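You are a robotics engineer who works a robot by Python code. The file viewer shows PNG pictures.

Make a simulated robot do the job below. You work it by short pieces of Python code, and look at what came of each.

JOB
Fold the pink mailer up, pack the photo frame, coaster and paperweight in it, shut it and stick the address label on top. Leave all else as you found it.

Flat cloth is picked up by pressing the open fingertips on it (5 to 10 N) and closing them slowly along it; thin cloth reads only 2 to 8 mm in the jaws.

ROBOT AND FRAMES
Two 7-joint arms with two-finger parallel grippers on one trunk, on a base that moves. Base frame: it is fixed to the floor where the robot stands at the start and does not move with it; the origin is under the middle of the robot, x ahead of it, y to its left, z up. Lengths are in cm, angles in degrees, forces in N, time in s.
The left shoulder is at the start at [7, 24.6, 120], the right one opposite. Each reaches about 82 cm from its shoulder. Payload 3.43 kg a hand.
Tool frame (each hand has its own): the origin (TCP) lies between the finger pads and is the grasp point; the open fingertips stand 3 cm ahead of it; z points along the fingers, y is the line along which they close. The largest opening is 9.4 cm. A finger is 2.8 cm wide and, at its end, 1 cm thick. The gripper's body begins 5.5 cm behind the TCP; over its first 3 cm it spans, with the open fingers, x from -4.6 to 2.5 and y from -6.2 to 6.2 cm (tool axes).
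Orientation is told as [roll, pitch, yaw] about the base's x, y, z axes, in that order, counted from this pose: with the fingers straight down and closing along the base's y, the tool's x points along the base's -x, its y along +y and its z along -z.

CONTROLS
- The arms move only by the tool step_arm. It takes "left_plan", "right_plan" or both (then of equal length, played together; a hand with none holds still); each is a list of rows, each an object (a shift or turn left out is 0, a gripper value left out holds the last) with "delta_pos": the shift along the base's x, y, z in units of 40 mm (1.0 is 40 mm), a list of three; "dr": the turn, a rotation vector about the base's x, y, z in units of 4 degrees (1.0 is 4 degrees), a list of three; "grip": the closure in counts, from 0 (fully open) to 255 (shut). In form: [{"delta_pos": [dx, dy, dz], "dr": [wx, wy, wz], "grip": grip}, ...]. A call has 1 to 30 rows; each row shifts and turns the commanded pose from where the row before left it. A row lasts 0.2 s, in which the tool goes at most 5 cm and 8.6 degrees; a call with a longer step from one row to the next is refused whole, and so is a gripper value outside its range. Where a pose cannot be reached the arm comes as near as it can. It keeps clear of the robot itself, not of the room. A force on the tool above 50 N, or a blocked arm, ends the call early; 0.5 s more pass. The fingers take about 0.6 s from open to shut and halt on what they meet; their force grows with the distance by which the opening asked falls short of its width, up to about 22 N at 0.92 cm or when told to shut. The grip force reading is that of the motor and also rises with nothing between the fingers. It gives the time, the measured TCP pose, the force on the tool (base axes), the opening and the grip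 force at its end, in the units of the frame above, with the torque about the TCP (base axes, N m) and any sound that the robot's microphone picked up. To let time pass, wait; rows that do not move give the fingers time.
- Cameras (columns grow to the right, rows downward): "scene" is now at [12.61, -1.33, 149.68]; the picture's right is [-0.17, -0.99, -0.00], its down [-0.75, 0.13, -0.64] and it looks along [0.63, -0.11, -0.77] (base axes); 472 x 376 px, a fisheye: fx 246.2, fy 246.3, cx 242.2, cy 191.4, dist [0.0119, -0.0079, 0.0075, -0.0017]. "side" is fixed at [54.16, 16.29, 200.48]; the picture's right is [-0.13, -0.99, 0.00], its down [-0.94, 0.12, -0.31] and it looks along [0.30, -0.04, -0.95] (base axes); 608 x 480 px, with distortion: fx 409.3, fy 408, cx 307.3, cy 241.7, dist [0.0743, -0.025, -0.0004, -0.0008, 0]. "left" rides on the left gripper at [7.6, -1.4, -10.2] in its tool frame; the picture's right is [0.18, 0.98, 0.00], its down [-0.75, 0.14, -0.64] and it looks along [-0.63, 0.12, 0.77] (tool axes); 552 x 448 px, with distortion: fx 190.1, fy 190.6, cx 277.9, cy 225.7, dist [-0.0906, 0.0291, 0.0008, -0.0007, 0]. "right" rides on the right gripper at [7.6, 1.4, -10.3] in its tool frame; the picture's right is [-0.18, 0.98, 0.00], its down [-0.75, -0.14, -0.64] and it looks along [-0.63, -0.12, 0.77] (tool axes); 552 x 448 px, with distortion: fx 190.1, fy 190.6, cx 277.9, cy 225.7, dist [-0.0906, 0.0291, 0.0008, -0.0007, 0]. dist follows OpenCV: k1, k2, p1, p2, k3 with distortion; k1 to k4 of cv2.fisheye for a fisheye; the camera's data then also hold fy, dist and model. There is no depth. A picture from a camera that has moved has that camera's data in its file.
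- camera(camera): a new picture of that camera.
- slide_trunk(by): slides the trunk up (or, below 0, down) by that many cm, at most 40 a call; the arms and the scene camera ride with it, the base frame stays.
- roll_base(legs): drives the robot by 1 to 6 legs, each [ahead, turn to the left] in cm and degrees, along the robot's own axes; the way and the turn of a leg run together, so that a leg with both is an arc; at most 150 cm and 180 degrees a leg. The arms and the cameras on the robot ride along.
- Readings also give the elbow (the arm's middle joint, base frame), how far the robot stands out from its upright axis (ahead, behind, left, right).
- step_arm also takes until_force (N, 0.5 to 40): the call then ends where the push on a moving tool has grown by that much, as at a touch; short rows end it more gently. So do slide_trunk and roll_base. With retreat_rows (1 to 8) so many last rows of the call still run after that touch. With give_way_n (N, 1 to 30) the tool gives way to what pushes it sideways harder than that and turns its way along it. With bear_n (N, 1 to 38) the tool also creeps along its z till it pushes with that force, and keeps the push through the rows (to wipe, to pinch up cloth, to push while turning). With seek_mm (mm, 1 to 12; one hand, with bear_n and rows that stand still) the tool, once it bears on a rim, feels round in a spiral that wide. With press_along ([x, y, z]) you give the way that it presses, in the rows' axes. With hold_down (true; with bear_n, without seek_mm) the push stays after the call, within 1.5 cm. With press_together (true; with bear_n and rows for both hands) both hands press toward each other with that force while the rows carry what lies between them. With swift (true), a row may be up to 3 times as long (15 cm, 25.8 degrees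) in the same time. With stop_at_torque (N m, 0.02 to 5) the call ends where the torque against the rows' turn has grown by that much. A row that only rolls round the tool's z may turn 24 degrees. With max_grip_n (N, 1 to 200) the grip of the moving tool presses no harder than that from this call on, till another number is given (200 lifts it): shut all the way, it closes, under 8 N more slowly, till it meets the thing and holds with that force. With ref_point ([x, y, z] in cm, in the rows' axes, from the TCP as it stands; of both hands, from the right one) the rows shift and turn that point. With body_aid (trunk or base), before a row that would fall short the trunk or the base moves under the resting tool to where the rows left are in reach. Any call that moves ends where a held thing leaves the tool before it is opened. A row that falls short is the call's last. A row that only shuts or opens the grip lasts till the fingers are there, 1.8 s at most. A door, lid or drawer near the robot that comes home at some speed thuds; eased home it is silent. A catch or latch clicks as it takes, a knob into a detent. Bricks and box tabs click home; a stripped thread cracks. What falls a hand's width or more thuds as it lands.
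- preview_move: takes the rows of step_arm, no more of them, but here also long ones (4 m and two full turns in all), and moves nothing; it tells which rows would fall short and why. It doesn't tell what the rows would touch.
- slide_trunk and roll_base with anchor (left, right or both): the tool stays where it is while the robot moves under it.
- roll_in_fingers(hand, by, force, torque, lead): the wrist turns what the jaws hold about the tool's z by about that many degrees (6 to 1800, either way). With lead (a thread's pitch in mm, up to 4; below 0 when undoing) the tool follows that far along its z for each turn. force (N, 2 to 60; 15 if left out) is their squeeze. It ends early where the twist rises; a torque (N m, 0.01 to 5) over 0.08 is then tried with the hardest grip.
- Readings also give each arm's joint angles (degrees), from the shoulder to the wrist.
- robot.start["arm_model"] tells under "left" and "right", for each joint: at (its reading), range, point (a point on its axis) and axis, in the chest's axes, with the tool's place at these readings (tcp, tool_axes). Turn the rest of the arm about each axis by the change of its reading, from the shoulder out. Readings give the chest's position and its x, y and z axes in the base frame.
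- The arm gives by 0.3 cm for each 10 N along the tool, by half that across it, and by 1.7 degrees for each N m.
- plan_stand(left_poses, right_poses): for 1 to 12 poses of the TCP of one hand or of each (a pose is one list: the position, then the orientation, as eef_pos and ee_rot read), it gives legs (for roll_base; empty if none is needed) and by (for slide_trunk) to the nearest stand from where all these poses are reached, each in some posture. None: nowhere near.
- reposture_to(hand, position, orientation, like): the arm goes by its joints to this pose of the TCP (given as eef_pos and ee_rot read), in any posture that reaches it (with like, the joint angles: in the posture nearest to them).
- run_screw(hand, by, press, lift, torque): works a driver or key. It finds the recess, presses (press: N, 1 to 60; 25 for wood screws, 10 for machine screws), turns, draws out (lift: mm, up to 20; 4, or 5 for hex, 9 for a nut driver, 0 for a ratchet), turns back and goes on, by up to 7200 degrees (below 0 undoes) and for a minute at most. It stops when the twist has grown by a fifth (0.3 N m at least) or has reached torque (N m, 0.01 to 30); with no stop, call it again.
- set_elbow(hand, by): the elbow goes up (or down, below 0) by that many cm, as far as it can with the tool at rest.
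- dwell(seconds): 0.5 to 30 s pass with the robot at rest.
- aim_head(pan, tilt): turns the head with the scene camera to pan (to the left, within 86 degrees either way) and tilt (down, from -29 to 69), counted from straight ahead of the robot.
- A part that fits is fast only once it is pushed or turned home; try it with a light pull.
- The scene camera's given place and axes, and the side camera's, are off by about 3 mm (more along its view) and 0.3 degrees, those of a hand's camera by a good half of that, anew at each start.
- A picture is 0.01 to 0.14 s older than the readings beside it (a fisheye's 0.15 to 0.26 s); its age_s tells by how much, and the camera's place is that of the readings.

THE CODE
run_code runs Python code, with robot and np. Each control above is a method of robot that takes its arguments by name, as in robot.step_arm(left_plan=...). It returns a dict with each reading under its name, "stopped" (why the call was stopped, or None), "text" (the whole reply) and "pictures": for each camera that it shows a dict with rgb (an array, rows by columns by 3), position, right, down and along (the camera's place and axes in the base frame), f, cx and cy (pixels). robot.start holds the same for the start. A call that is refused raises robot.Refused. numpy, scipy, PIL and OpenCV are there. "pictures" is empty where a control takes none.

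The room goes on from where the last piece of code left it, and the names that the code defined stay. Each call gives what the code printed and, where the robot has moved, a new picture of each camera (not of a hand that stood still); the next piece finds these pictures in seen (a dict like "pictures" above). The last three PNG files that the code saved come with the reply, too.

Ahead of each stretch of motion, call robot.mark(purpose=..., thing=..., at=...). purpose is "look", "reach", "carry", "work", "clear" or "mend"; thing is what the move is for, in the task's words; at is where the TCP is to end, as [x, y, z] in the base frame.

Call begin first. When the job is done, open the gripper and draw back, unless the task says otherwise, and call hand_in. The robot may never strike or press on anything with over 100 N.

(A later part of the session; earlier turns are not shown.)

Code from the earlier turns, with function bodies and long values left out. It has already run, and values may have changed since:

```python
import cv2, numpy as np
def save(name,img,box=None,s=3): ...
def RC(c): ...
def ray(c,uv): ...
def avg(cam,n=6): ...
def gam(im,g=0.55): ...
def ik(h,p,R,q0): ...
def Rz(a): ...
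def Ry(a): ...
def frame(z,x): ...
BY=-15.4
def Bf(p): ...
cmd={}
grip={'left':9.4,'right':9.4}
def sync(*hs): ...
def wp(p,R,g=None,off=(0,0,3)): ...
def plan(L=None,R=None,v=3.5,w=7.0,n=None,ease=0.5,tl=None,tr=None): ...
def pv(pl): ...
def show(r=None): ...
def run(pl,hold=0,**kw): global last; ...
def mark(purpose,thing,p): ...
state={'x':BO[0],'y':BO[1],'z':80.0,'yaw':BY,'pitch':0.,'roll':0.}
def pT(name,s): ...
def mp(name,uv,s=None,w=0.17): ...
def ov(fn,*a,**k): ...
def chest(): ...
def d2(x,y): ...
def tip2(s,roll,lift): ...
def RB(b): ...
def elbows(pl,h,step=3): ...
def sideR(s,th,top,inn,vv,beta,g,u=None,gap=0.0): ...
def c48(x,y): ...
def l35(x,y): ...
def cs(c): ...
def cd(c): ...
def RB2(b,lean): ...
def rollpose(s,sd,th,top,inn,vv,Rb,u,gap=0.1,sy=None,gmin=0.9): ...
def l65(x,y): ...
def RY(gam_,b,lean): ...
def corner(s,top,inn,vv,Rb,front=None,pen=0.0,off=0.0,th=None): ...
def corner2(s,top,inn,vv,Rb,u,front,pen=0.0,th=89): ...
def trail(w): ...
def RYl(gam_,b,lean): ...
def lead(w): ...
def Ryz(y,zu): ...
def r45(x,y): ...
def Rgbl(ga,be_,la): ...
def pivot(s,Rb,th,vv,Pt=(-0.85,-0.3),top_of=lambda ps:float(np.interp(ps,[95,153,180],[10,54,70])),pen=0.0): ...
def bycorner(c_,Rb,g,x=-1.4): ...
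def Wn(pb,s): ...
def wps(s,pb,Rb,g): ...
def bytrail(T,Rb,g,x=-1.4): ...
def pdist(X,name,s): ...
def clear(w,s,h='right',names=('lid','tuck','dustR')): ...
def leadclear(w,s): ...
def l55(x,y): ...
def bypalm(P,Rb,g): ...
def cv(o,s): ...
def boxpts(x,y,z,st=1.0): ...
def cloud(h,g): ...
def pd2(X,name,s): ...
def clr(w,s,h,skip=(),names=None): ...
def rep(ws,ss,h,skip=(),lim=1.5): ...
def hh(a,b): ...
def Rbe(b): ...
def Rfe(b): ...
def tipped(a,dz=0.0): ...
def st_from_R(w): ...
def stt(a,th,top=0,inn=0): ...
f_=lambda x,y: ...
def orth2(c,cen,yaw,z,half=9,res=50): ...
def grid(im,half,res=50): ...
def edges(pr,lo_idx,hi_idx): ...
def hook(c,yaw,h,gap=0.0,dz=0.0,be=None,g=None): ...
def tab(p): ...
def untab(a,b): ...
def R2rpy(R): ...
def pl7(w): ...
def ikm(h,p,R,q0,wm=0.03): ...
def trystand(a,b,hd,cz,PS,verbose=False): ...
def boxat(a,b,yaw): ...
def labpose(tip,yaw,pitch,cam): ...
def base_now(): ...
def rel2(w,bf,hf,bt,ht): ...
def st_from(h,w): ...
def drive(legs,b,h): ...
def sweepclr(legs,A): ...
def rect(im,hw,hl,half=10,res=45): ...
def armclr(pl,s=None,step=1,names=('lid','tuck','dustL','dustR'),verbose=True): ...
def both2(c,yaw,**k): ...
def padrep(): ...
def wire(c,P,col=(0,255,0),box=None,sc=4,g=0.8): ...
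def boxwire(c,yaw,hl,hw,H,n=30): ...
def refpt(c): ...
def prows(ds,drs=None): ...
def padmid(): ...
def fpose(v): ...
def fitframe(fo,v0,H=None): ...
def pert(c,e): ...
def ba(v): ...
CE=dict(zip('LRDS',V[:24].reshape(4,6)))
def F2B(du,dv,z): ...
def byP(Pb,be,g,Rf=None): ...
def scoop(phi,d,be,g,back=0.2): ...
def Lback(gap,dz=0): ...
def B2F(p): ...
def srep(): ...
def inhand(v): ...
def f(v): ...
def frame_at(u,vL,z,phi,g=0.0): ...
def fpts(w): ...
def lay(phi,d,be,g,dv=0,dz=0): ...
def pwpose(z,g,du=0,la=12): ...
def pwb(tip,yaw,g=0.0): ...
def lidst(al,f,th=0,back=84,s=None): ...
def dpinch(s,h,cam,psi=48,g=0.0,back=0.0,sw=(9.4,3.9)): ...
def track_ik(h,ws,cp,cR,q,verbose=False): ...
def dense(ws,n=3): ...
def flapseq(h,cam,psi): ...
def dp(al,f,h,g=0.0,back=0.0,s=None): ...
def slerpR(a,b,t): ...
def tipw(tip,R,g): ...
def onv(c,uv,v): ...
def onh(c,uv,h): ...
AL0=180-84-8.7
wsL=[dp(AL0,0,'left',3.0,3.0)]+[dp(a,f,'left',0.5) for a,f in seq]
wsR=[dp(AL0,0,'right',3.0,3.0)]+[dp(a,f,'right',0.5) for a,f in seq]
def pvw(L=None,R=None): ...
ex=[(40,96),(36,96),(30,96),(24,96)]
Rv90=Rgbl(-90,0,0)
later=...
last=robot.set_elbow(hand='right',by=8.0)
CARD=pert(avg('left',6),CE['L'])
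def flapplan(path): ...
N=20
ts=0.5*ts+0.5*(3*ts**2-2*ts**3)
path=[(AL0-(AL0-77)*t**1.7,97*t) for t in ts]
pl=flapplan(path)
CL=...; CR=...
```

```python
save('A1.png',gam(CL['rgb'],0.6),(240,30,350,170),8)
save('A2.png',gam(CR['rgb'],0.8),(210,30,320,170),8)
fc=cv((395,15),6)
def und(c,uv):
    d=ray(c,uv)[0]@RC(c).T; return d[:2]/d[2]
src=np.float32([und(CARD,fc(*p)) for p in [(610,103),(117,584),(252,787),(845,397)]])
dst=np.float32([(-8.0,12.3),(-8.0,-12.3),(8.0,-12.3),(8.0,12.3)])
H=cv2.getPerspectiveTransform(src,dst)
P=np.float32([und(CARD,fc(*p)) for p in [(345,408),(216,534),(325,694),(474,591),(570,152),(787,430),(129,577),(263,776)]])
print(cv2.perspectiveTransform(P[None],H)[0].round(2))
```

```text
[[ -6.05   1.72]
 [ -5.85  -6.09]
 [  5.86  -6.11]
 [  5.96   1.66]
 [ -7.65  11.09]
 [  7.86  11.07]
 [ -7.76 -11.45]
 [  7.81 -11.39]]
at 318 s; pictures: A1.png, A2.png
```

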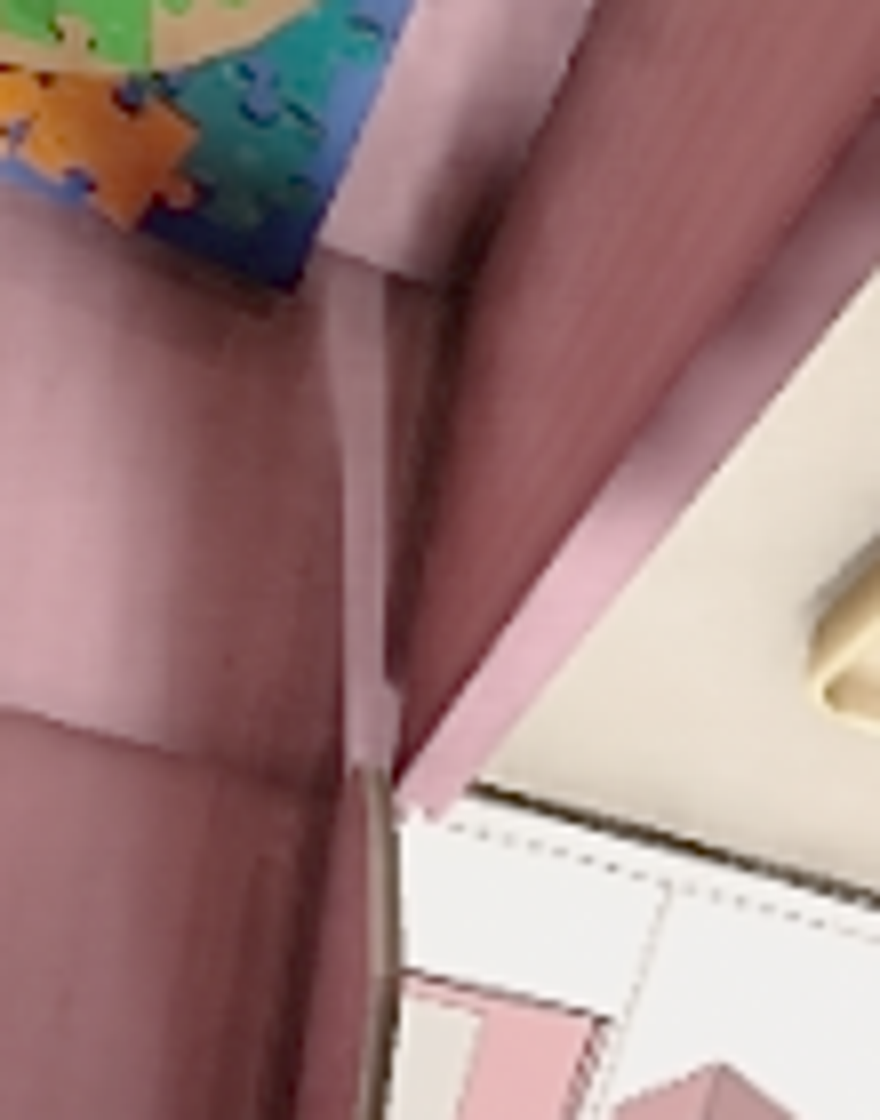

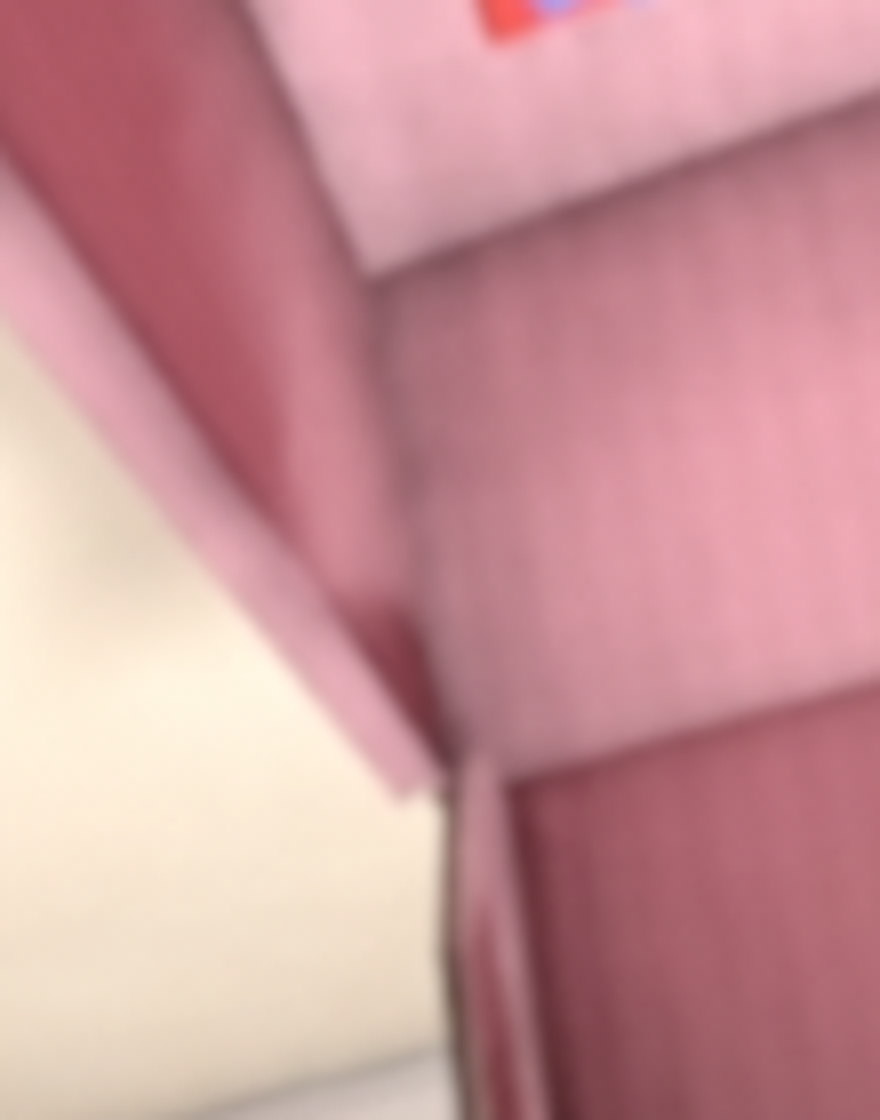

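```python
N=12; ts=np.linspace(0,1,N+1)[1:]; ts=0.5*ts+0.5*(3*ts**2-2*ts**3)
path=[(77-(77-43.5)*t,97-1*t) for t in ts]
pl=flapplan(path)
pl['right']=[pl['right'][0]]+[(p+np.array([0,0,0.1]),R,g) for p,R,g in pl['right'][1:]]
if pv(pl):
    mark('work','pink mailer lid',pl['left'][-1][0]); ok=run(pl,hold=0,until_force=10)
    if ok: state.update(lidst(43.5,96))
    CL=pert(avg('left',3),CE['L']); CR=pert(avg('right',3),CE['R'])
    ov('A2.png',CL,state,box=(0,0,552,320),sc=2.2); ov('A3.png',CR,state,box=(0,0,552,320),sc=2.2)
```

```text
preview(12 rows): every row is in reach
t 321.5 stopped: None []
  l tip [-0.72 10.28 10.73] z [ 1.    0.06 -0.06] x [-0.06 -0.08 -1.  ] F [1.15 2.46 2.8 ] T [-0.02  0.05  0.06] w 0.63 gf 17.4 dev 0.19 0.2 q [108. -22.  18. 112.  -3. 120. -42.]
  r tip [ -0.68 -10.09  10.8 ] z [ 1.   -0.07 -0.06] x [-0.05  0.09 -0.99] F [ 0.59 -2.3   0.3 ] T [ 0.12 -0.03 -0.01] w 0.66 gf 16.7 dev 0.23 0.5 q [107. -15.  16. 110. -22. 114. -43.]
  >> left joints allow a turn about the tool's z of: [0.0, -280.0]
  >> right joints allow a turn about the tool's z of: [260.0, -20.0]
  >> stops so far: 1
at 322 s; pictures: scene, right, left, side, A2.png, A3.png
```

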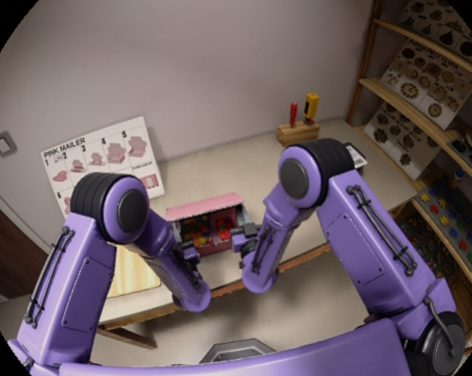

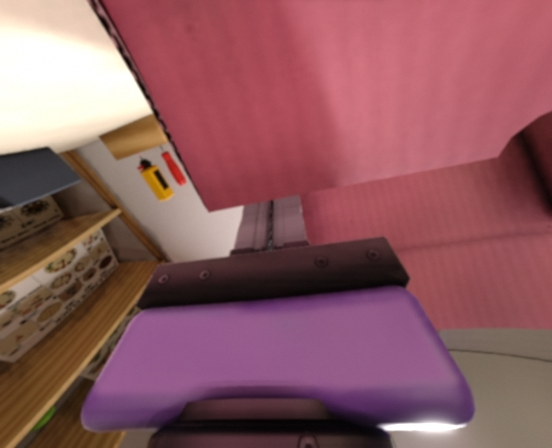

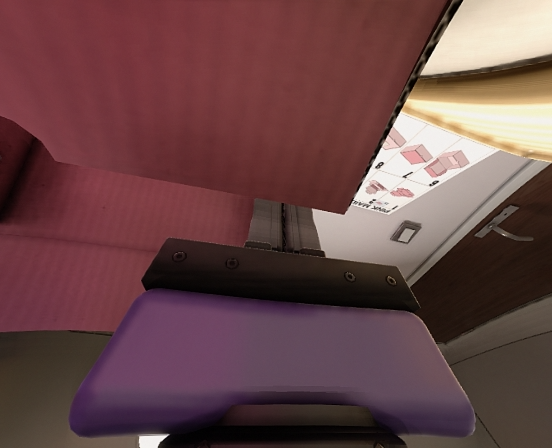

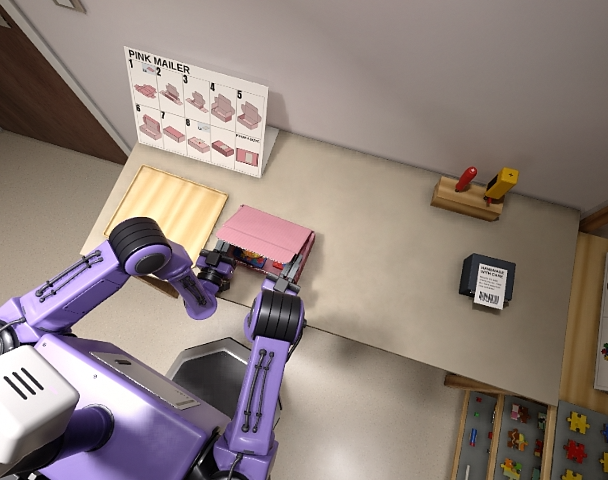

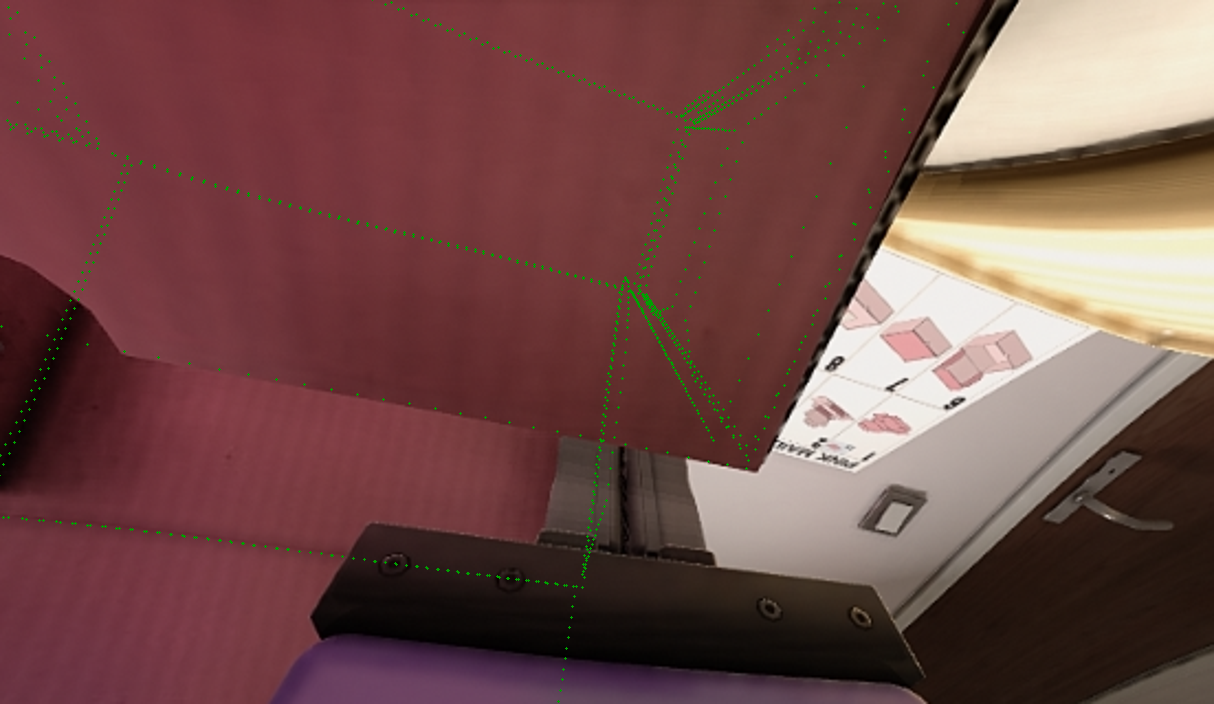

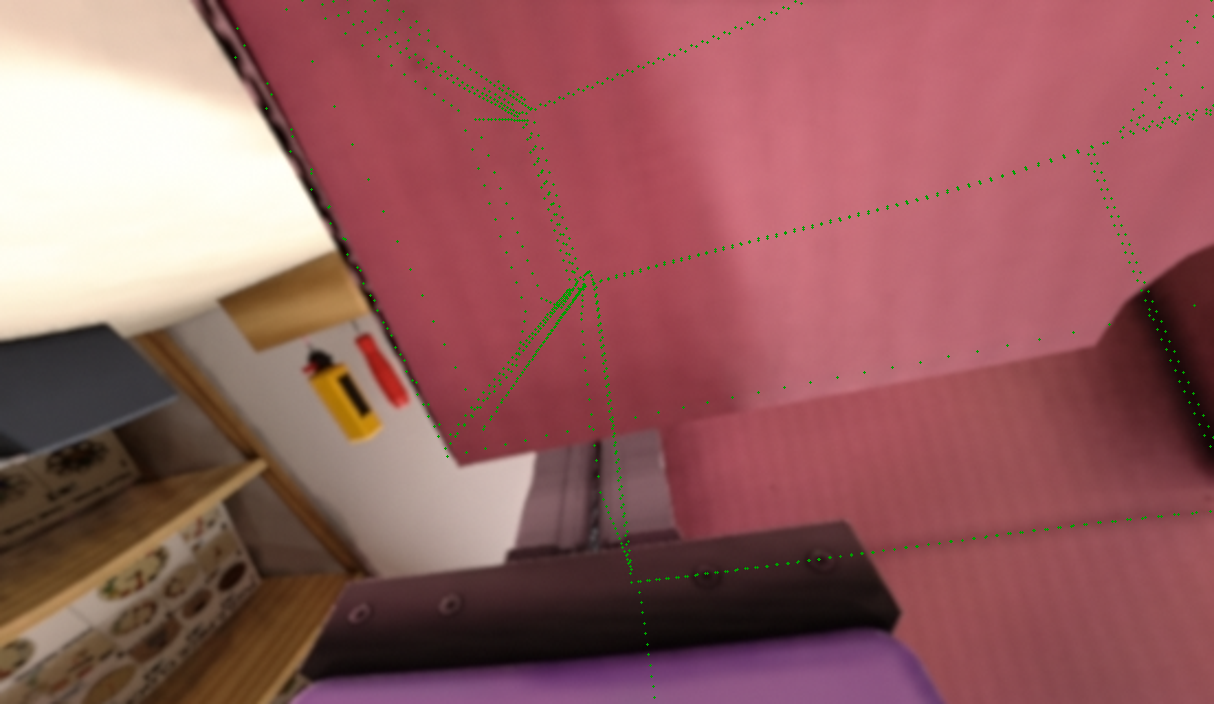

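```python
D=cd(avg('side',4)); ov('A1.png',D,state,box=(200,185,330,300),sc=8)
VV=2.0; DD=4.6
def vhold(al,th,g=None,tilt=0.0,d=DD,v=VV,gap=0.0,margin=0.0):
    """front finger's inner tip edge on the tuck's outer face at d; g None: rear finger touches the lid"""
    s=lidst(al,90,th); Rb=Ry(-tilt)@Rv90
    P=Bf(mp('tuck',[(29.75+d,v)],s,w=-0.07-gap))[0]
    e=-Rb[:,1]   # toward the rear finger
    if g is None:
        R_,t_=pT('lid',s); n=Rz(BY).T@R_[:,2]; Q=Bf(mp('lid',[(20,v)],s,w=-0.07))[0]
        g=float((Q-P)@n/(e@n))+margin
    return wp(P+e*g/2,Rb,g)
for th in (60,70,85,95,102,108): print(th,round(vhold(43.5,th)[2],2),Bf(vhold(43.5,th)[0]).round(1))
RE=Rz(BY).T@cmd['right'][1]
def off(w,d): return (w[0]+Rz(BY)@np.array(d,float),w[1],w[2])
r0=off((cmd['right'][0],cmd['right'][1],3.4),(0,-0.3,0))
r1=off(dp(43.5,94,'right',3.6,5.3),(0,-0.5,0.3))
wsR=[r0,r1,wp((-7.0,-15,15.5),slerpR(RE,Rv90,0.3),4.5),wp((-4.5,-14,23),slerpR(RE,Rv90,0.62),6),wp((-2.8,-5,25.0),slerpR(RE,Rv90,0.9),7.2),vhold(43.5,0,7.2,gap=1.4)]
grip['right']=0.66
pl=plan(R=wsR,v=3.2)
stx=dict(state,dustR=87)
rep(pl['right'],stx,'right',lim=2.0)
wl=(cmd['left'][0],cmd['left'][1],0.66)
print([round(float(hh(wl,b)),1) for b in pl['right']])
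print(armclr(pl,stx,step=4)); pv(pl)
fold=[vhold(43.5,th,7.2) for th in np.arange(0,86,8.5)]
for th,w in zip(np.arange(0,86,8.5),fold):
    s_=lidst(43.5,96,th); c=clr(w,s_,'right'); cl=clr(wl,s_,'left')
    print(th,Bf(w[0]+3*w[1][:,2]).round(1),'lid %.1f tuck %.1f'%(c['F:lid'],c['F:tuck']),'L-tuck %.1f %.1f'%(cl['F:tuck'],cl['B:tuck']),'hh %.1f'%hh(wl,w))
```

```text
60 5.9 [-4.   2.  19.5]
70 6.43 [-3.5  2.  18.7]
85 6.87 [-2.6  2.  17.7]
95 6.91 [-2.   2.  17.1]
102 6.82 [-1.6  2.  16.8]
108 6.66 [-1.3  2.  16.5]
  tip [ -0.9 -10.2  10.8] g 0.7 {'B:front': 1.9, 'F:outR': 2.0, 'F:topR': 2.0, 'F:dustR': 0.1, 'B:table': 1.7}
  tip [ -0.8 -10.4  10.8] g 2.3 {'B:front': 1.9, 'F:dustR': 0.1, 'B:table': 1.7}
  tip [ -1.3 -10.5  10.9] g 3.4 {'F:dustR': 0.8, 'B:table': 1.7}
  tip [ -4.2 -10.5  11.1] g 3.5 {'F:dustR': 1.0, 'B:table': 1.9}
  tip [ -6.4 -10.7  11.4] g 3.6 {}
  tip [ -6.9 -11.3  11.9] g 3.8 {}
  tip [ -7.2 -12.4  12.6] g 4.0 {}
  tip [ -7.2 -13.7  13.6] g 4.2 {}
  tip [ -7.  -14.7  14.7] g 4.4 {}
  tip [ -7. -15.  16.] g 4.6 {}
  tip [ -6.7 -15.1  17.6] g 4.9 {}
  tip [ -6.2 -14.9  19.4] g 5.2 {}
  tip [ -5.5 -14.6  21.2] g 5.5 {'F:tuck': 1.3}
  tip [ -4.8 -14.2  22.6] g 5.9 {'F:tuck': 1.0}
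  tip [ -4.2 -13.6  23.4] g 6.1 {'F:tuck': 1.0}
  tip [ -3.8 -12.1  24. ] g 6.4 {'F:tuck': 1.0}
  tip [ -3.5 -10.   24.5] g 6.7 {'F:tuck': 1.2}
  tip [-3.2 -7.7 24.9] g 6.9 {'F:tuck': 1.4}
  tip [-2.9 -5.5 25. ] g 7.1 {'F:tuck': 1.8}
  tip [-2.5 -3.5 24.7] g 7.2 {'F:tuck': 1.8}
  tip [-2.  -1.5 23.9] g 7.2 {'F:tuck': 1.4}
  tip [-1.5  0.4 22.8] g 7.2 {'F:tuck': 1.0}
  tip [-1.2  2.  21.9] g 7.2 {'F:tuck': 0.8}
[5.6, 5.9, 6.0, 6.5, 7.8, 10.1, 12.2, 14.6, 16.6, 17.2, 17.4, 17.7, 18.1, 18.5, 18.5, 17.8, 16.5, 15.2, 14.0, 12.7, 11.0, 9.5, 8.2]
   r [107. -15.  16. 111. -22. 114. -43.] e0.0 elbow [-22. -15.  45.] wrist [-23.  -9.  12.] lid 10.2
   r [110. -21.  14. 121. -25. 124. -43.] e0.0 elbow [-23. -12.  46.] wrist [-28. -10.  13.] lid 14.2
   r [132. -12.   5. 137. -36.  88. -34.] e0.0 elbow [-27. -17.  57.] wrist [-27. -19.  23.] lid 16.3
   r [158.  -2.   5. 132. -63.  29.  -1.] e0.0 elbow [-37. -20.  65.] wrist [-19. -21.  37.] lid 16.9
   r [ 161.  -21.    6.  109. -143.   45.   67.] e0.0 elbow [-37. -11.  64.] wrist [-10. -15.  45.] lid 18.0
   r [ 153.  -21.   14.   95. -162.   53.   74.] e1.3 elbow [-34. -11.  62.] wrist [-6. -7. 45.] lid 16.9
   r [ 148.  -21.   17.   92. -162.   51.   73.] e2.2 elbow [-32. -11.  61.] wrist [-5. -5. 43.] lid 14.8
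{'right': [10.2, 14.2, 16.3, 16.9, 18.0, 16.9, 14.8]}
preview(22 rows): every row is in reach
0.0 [-2.1  2.  20.9] lid 4.4 tuck -0.1 L-tuck 5.1 5.0 hh 7.1
8.5 [-2.6  2.  20.4] lid 4.2 tuck -0.1 L-tuck 5.1 4.1 hh 6.7
17.0 [-2.9  2.  19.8] lid 3.5 tuck -0.1 L-tuck 5.1 3.2 hh 6.2
25.5 [-3.2  2.  19.2] lid 2.9 tuck -0.0 L-tuck 5.1 2.2 hh 5.8
34.0 [-3.4  2.  18.5] lid 2.3 tuck -0.1 L-tuck 5.1 1.2 hh 5.1
42.5 [-3.5  2.  17.8] lid 1.7 tuck 0.0 L-tuck 4.8 0.4 hh 4.5
51.0 [-3.5  2.  17.2] lid 1.3 tuck 0.0 L-tuck 3.8 0.5 hh 4.0
59.5 [-3.4  2.  16.5] lid 0.9 tuck -0.0 L-tuck 2.8 0.8 hh 3.5
68.0 [-3.1  2.  15.8] lid 0.5 tuck -0.0 L-tuck 1.9 0.5 hh 3.3
76.5 [-2.8  2.  15.2] lid 0.3 tuck -0.0 L-tuck 1.0 0.5 hh 3.2
85.0 [-2.4  2.  14.7] lid 0.2 tuck -0.1 L-tuck 0.3 1.2 hh 3.4
at 322 s; pictures: scene, side, A1.png
```

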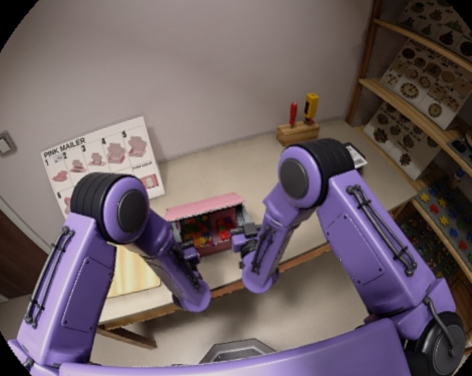

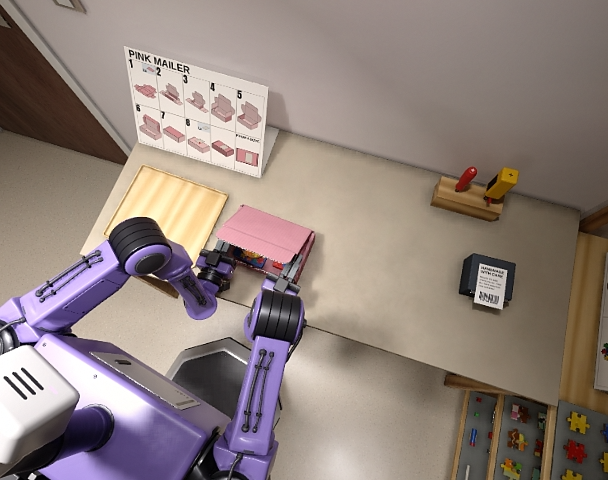

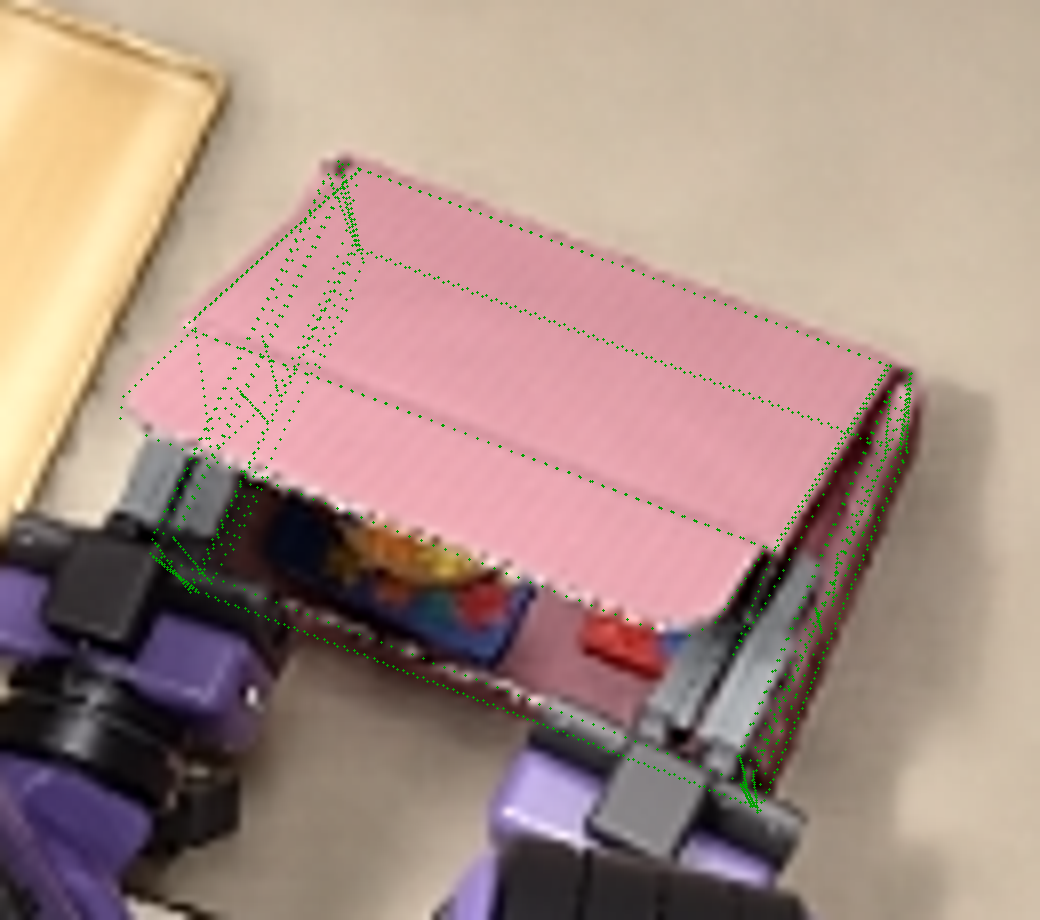

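```python
R0=frame((1,0,0),(0,0,-1))
def Rr(p,ph,tot): 
    # pitch p, heading ph of the fingers, roll so that at p=90 the total yaw is tot
    return Rz(ph)@Ry(p)@R0@Rz(-(tot-ph))
print(Rr(90,10,90).round(2))
def simq(h,ps,q=None):
    cp,cR=chest(); q=np.array(last[h+'_joint angles']) if q is None else q; Q=[];E=[]
    for p,R,g in ps:
        q,e,a=ik(h,(p-cp)@cR,cR.T@R,q); Q.append(q); E.append(e+a/5)
    return np.array(Q),np.array(E)
closing=[vhold(a,102,None,43.5-a) for a in (43.5,35,28,20)]
for ph in (-8,0,8):
    wsR=[r0,r1,wp((-6.8,-14.5,15.5),Rr(27,ph,20),4.5),wp((-4.5,-14.5,23.3),Rr(58,ph,52),6),wp((-2.8,-5,25.3),Rr(83,ph,82),7.2),vhold(43.5,0,7.2,gap=1.4)]
    pl=plan(R=wsR,v=3.2); Q,E=simq('right',pl['right']+fold+closing)
    print(ph,len(pl['right']),'maxerr',E.max().round(2),'max step',np.abs(np.diff(Q,axis=0)).max(0).round(0)); print(Q[::4].round(0))
```

```text
[[-0. -1.  0.]
 [-1.  0.  0.]
 [-0. -0. -1.]]
-8 25 maxerr 11.37 max step [ 7. 10.  5.  5. 45. 19. 54.]
[[ 107.  -15.   16.  111.  -22.  114.  -43.]
 [ 110.  -21.   15.  121.  -24.  124.  -44.]
 [ 128.   -7.   21.  134.   -9.   93.  -57.]
 [ 154.    1.   21.  135.   25.   38.  -80.]
 [ 153.   14.   30.  122.   90.   36. -170.]
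 [ 151.    3.   35.  119.   90.   28. -170.]
 [ 143.   -6.   38.  110.   90.   23. -170.]
 [ 142.   -6.   38.  112.   90.   24. -170.]
 [ 139.   -8.   36.  110.   90.   22. -170.]
 [ 135.  -11.   33.  105.   90.   20. -170.]]
0 24 maxerr 0.0 max step [ 8.  4.  2. 12. 35. 17. 31.]
[[107. -15.  16. 111. -22. 114. -43.]
 [110. -21.  15. 121. -24. 124. -44.]
 [133.  -6.  17. 137. -14.  83. -50.]
 [160.  -5.  15. 133.   8.  19. -53.]
 [162. -10.  16. 113.  11. -29. -50.]
 [149. -15.  23.  88.  15. -62. -47.]
 [138. -21.  26.  76.  16. -69. -45.]
 [138. -21.  26.  80.  13. -64. -46.]
 [134. -21.  26.  79.   9. -61. -45.]
 [133. -21.  27.  85.  -6. -44. -41.]]
8 24 maxerr 0.0 max step [ 8.  4.  4. 12. 35. 18. 31.]
[[107. -15.  16. 111. -22. 114. -43.]
 [110. -21.  15. 121. -24. 124. -43.]
 [135.  -6.  11. 138. -24.  79. -38.]
 [160.  -2.  12. 133. -17.  17. -30.]
 [157.   3.  21. 112. -12. -32. -32.]
 [144.  -5.  32.  88.  -2. -64. -35.]
 [133. -13.  35.  76.   0. -71. -35.]
 [133. -13.  34.  80.  -2. -65. -36.]
 [130. -15.  33.  79.  -3. -62. -37.]
 [131. -19.  29.  85. -11. -45. -37.]]
at 322 s; pictures: none, as the robot has not moved
```

```python
ph=10
wsR=[r0,r1,wp((-6.8,-14.5,15.5),Rr(27,ph,20),4.5),wp((-4.5,-15,23.6),Rr(58,ph,52),6),wp((-2.8,-5,25.5),Rr(83,ph,82),7.2),vhold(43.5,0,7.2,gap=1.5)]
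pl=plan(R=wsR,v=3.2)
p0=pl['right'][0]
pl['right']=[p0,(r0[0],r0[1],3.4)]+[(p,R,max(g,3.4)) for p,R,g in pl['right'][2:]]
Q,E=simq('right',pl['right']+fold+closing); print(E.max(),Q[::4].round(0))
print([round(float(min(v for k,v in clr(w,stx,'right').items())),1) for w in pl['right']])
t=pvw(None,pl['right'][1:]+[fold[5],fold[-1],closing[0],closing[-1]]); print(len(pl['right']),t)
if t.strip()=='every row is in reach':
    mark('reach','pink mailer front flap',wsR[-1][0]); run(pl)
    CR=pert(avg('right',3),CE['R']); CL=pert(avg('left',3),CE['L']); D=cd(avg('side',3))
    ov('A3.png',CR,stx,box=(100,0,450,320),sc=3)
```

```text
0.0030474250698802694 [[107. -15.  16. 111. -22. 114. -43.]
 [110. -21.  15. 121. -24. 124. -43.]
 [135.  -6.  10. 138. -27.  79. -35.]
 [160.  -0.  11. 133. -24.  16. -24.]
 [156.   7.  23. 112. -18. -33. -28.]
 [142.  -3.  35.  88.  -6. -66. -32.]
 [132. -11.  37.  76.  -4. -72. -33.]
 [132. -11.  37.  80.  -6. -67. -33.]
 [129. -13.  35.  79.  -8. -63. -34.]
 [130. -17.  31.  85. -16. -46. -34.]]
[0.1, 0.7, 0.8, 1.0, 2.0, 2.5, 2.6, 3.2, 3.9, 3.6, 2.7, 1.8, 1.2, 1.5, 1.7, 1.5, 1.5, 1.7, 2.1, 2.4, 2.3, 1.7, 1.2, 0.9]
24 every row is in reach
t 326.7 stopped: None []
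  l tip [-0.86 10.21 10.71] z [ 1.    0.06 -0.06] x [-0.06 -0.08 -1.  ] F [-0.81  1.26  2.2 ] T [-0.02 -0.01  0.04] w 0.63 gf 17.1 dev 0.06 0.5 q [108. -22.  18. 112.  -3. 120. -42.]
  r tip [-0.98  2.02 21.97] z [-0. -0. -1.] x [ 0. -1.  0.] F [-0.68  0.2  -0.3 ] T [-0.02 -0.   -0.02] w 7.12 gf 0.0 dev 0.12 0.2 q [133. -14.  34.  71.   3. -75. -36.]
  >> right joints allow a turn about the tool's z of: [20.0, -200.0]
  >> stops so far: 1
at 327 s; pictures: scene, right, side, A3.png
```

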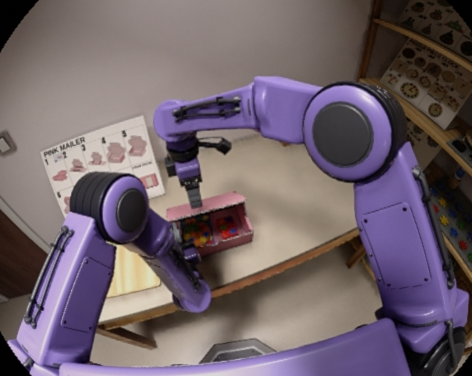

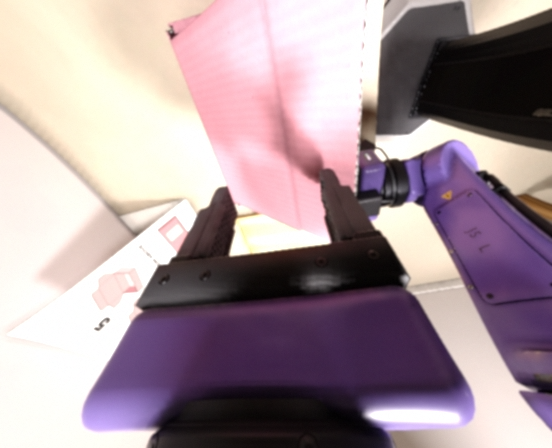

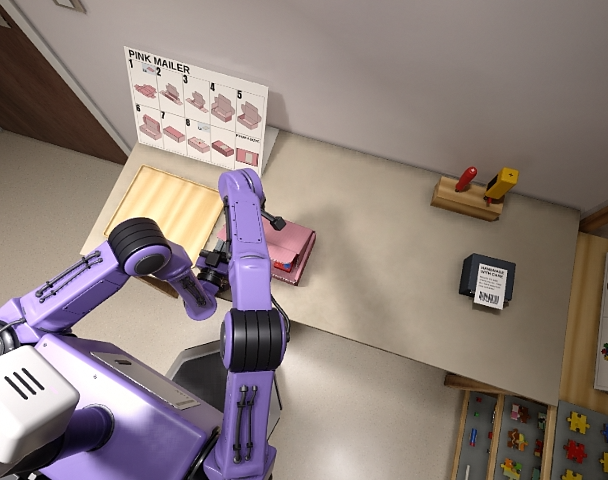

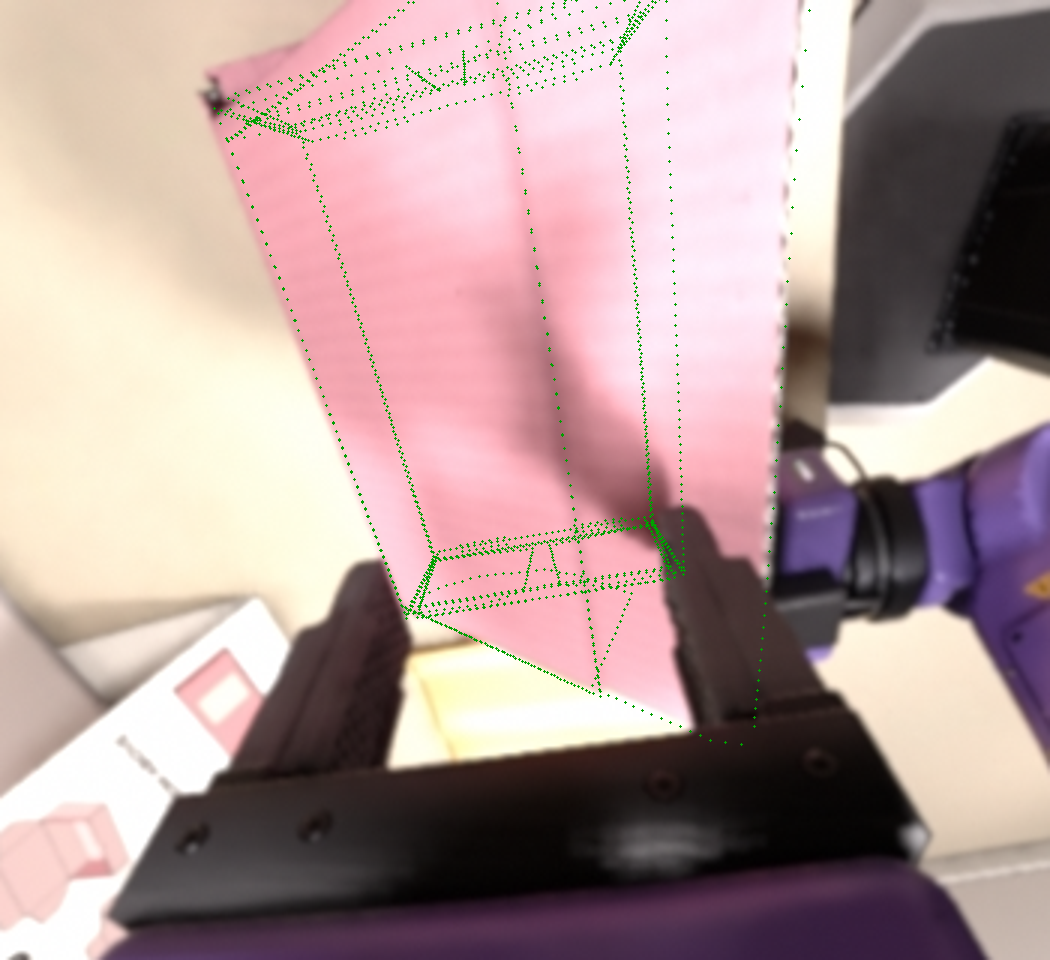

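```python
S=cs(avg('scene',5))
save('A1.png',gam(D['rgb'],0.7),(250,205,330,295),11)
save('A2.png',gam(S['rgb'],0.7),(165,180,265,270),10)
ov('A3.png',D,stx,box=(250,205,330,295),sc=11)
```

```text
at 327 s; pictures: A1.png, A2.png, A3.png
```

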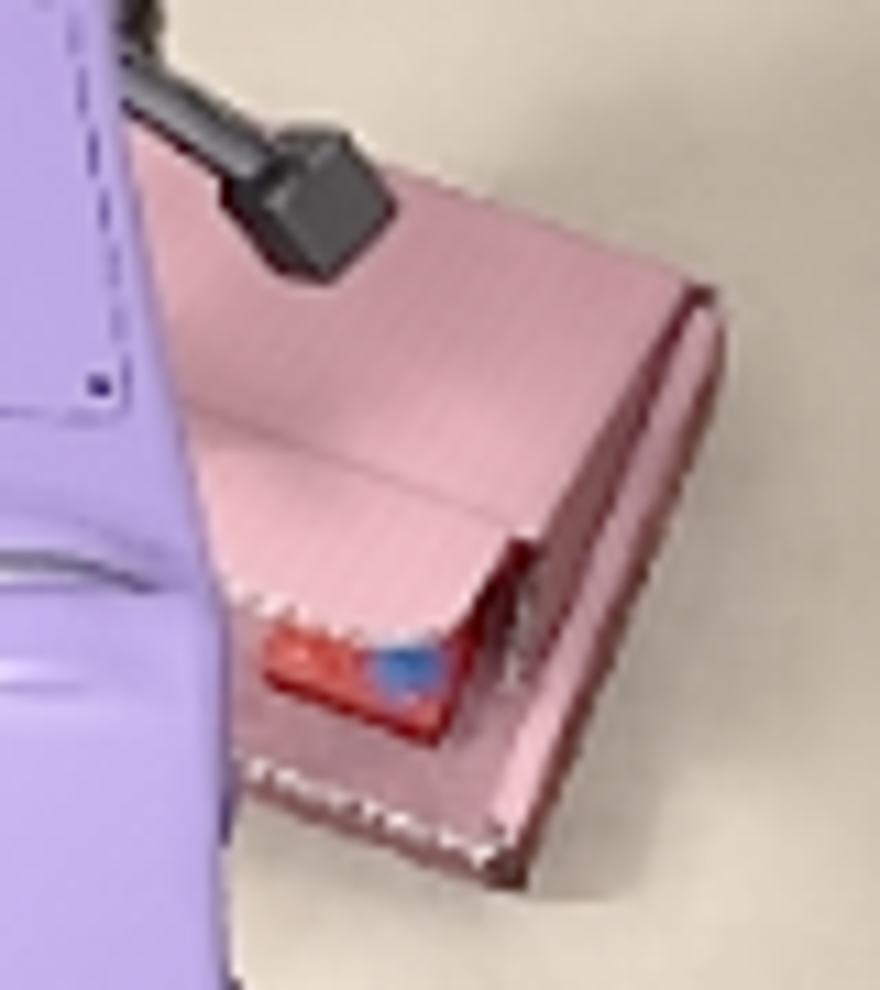

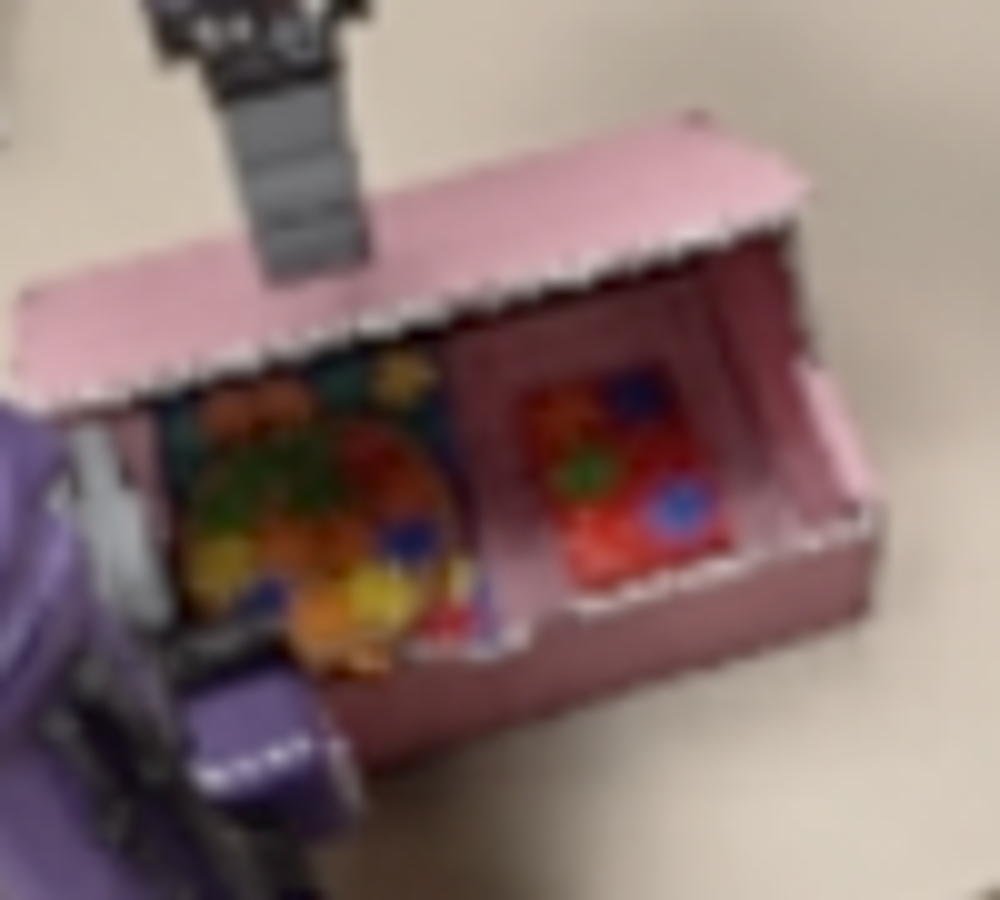

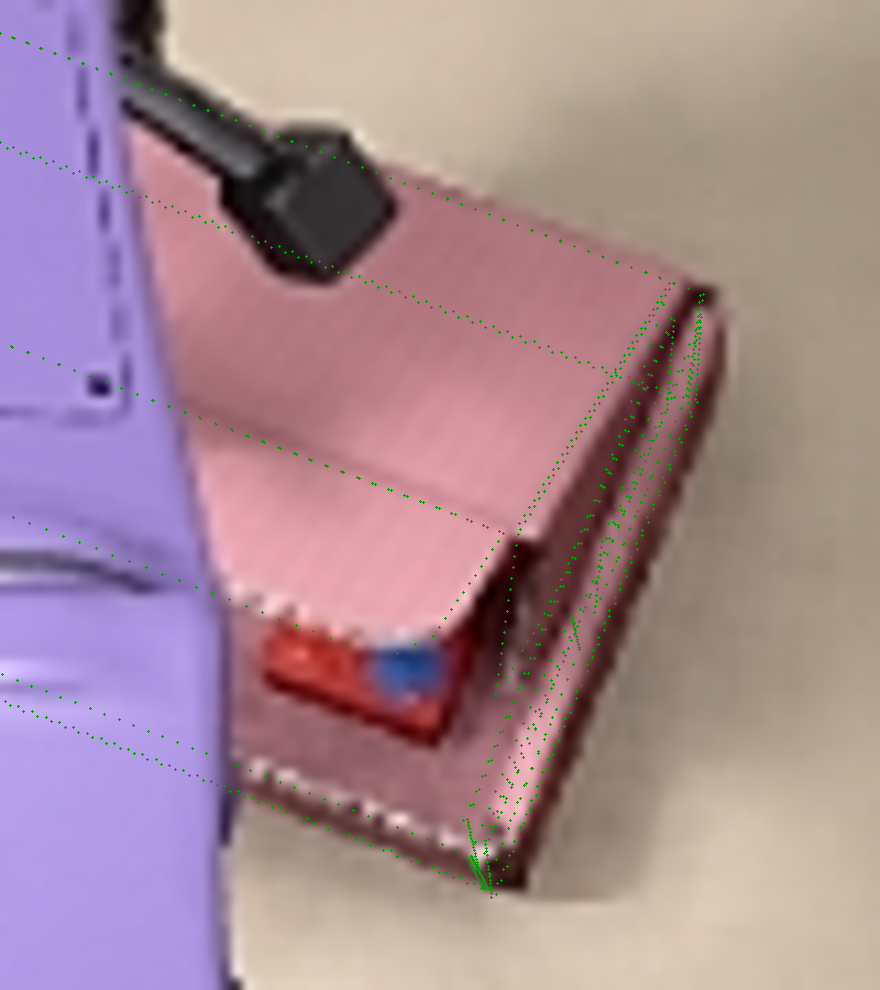

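```python
ths=np.linspace(0,82,13)
pl={'right':[(cmd['right'][0],cmd['right'][1],7.2)]+[vhold(43.5,th,7.2) for th in ths]}
if pv(pl):
    mark('work','pink mailer front flap',pl['right'][-1][0]); ok=run(pl,until_force=9)
    CR=pert(avg('right',3),CE['R']); CL=pert(avg('left',3),CE['L']); S=cs(avg('scene',3))
    stx=dict(stx,tuck=82)
    ov('A2.png',CL,stx,box=(0,100,450,350),sc=2.6)
    ov('A3.png',CR,stx,box=(100,0,450,320),sc=3)
```

```text
preview(13 rows): every row is in reach
t 330.4 stopped: None []
  l tip [-0.85 10.2  10.47] z [ 1.    0.06 -0.06] x [-0.06 -0.08 -1.  ] F [0.44 0.24 0.4 ] T [-0.01  0.05 -0.01] w 0.63 gf 17.0 dev 0.27 0.3 q [108. -22.  18. 112.  -3. 120. -42.]
  r tip [-2.5   2.15 14.96] z [-0.01  0.   -1.  ] x [ 0. -1. -0.] F [-0.42 -0.69  5.3 ] T [-0.05  0.23  0.06] w 7.15 gf 0.7 dev 0.20 0.5 q [127. -14.  34.  76.  -6. -64. -36.]
  >> right joints allow a turn about the tool's z of: [30.0, -170.0]
  >> stops so far: 1
at 330 s; pictures: scene, right, side, A2.png, A3.png
```

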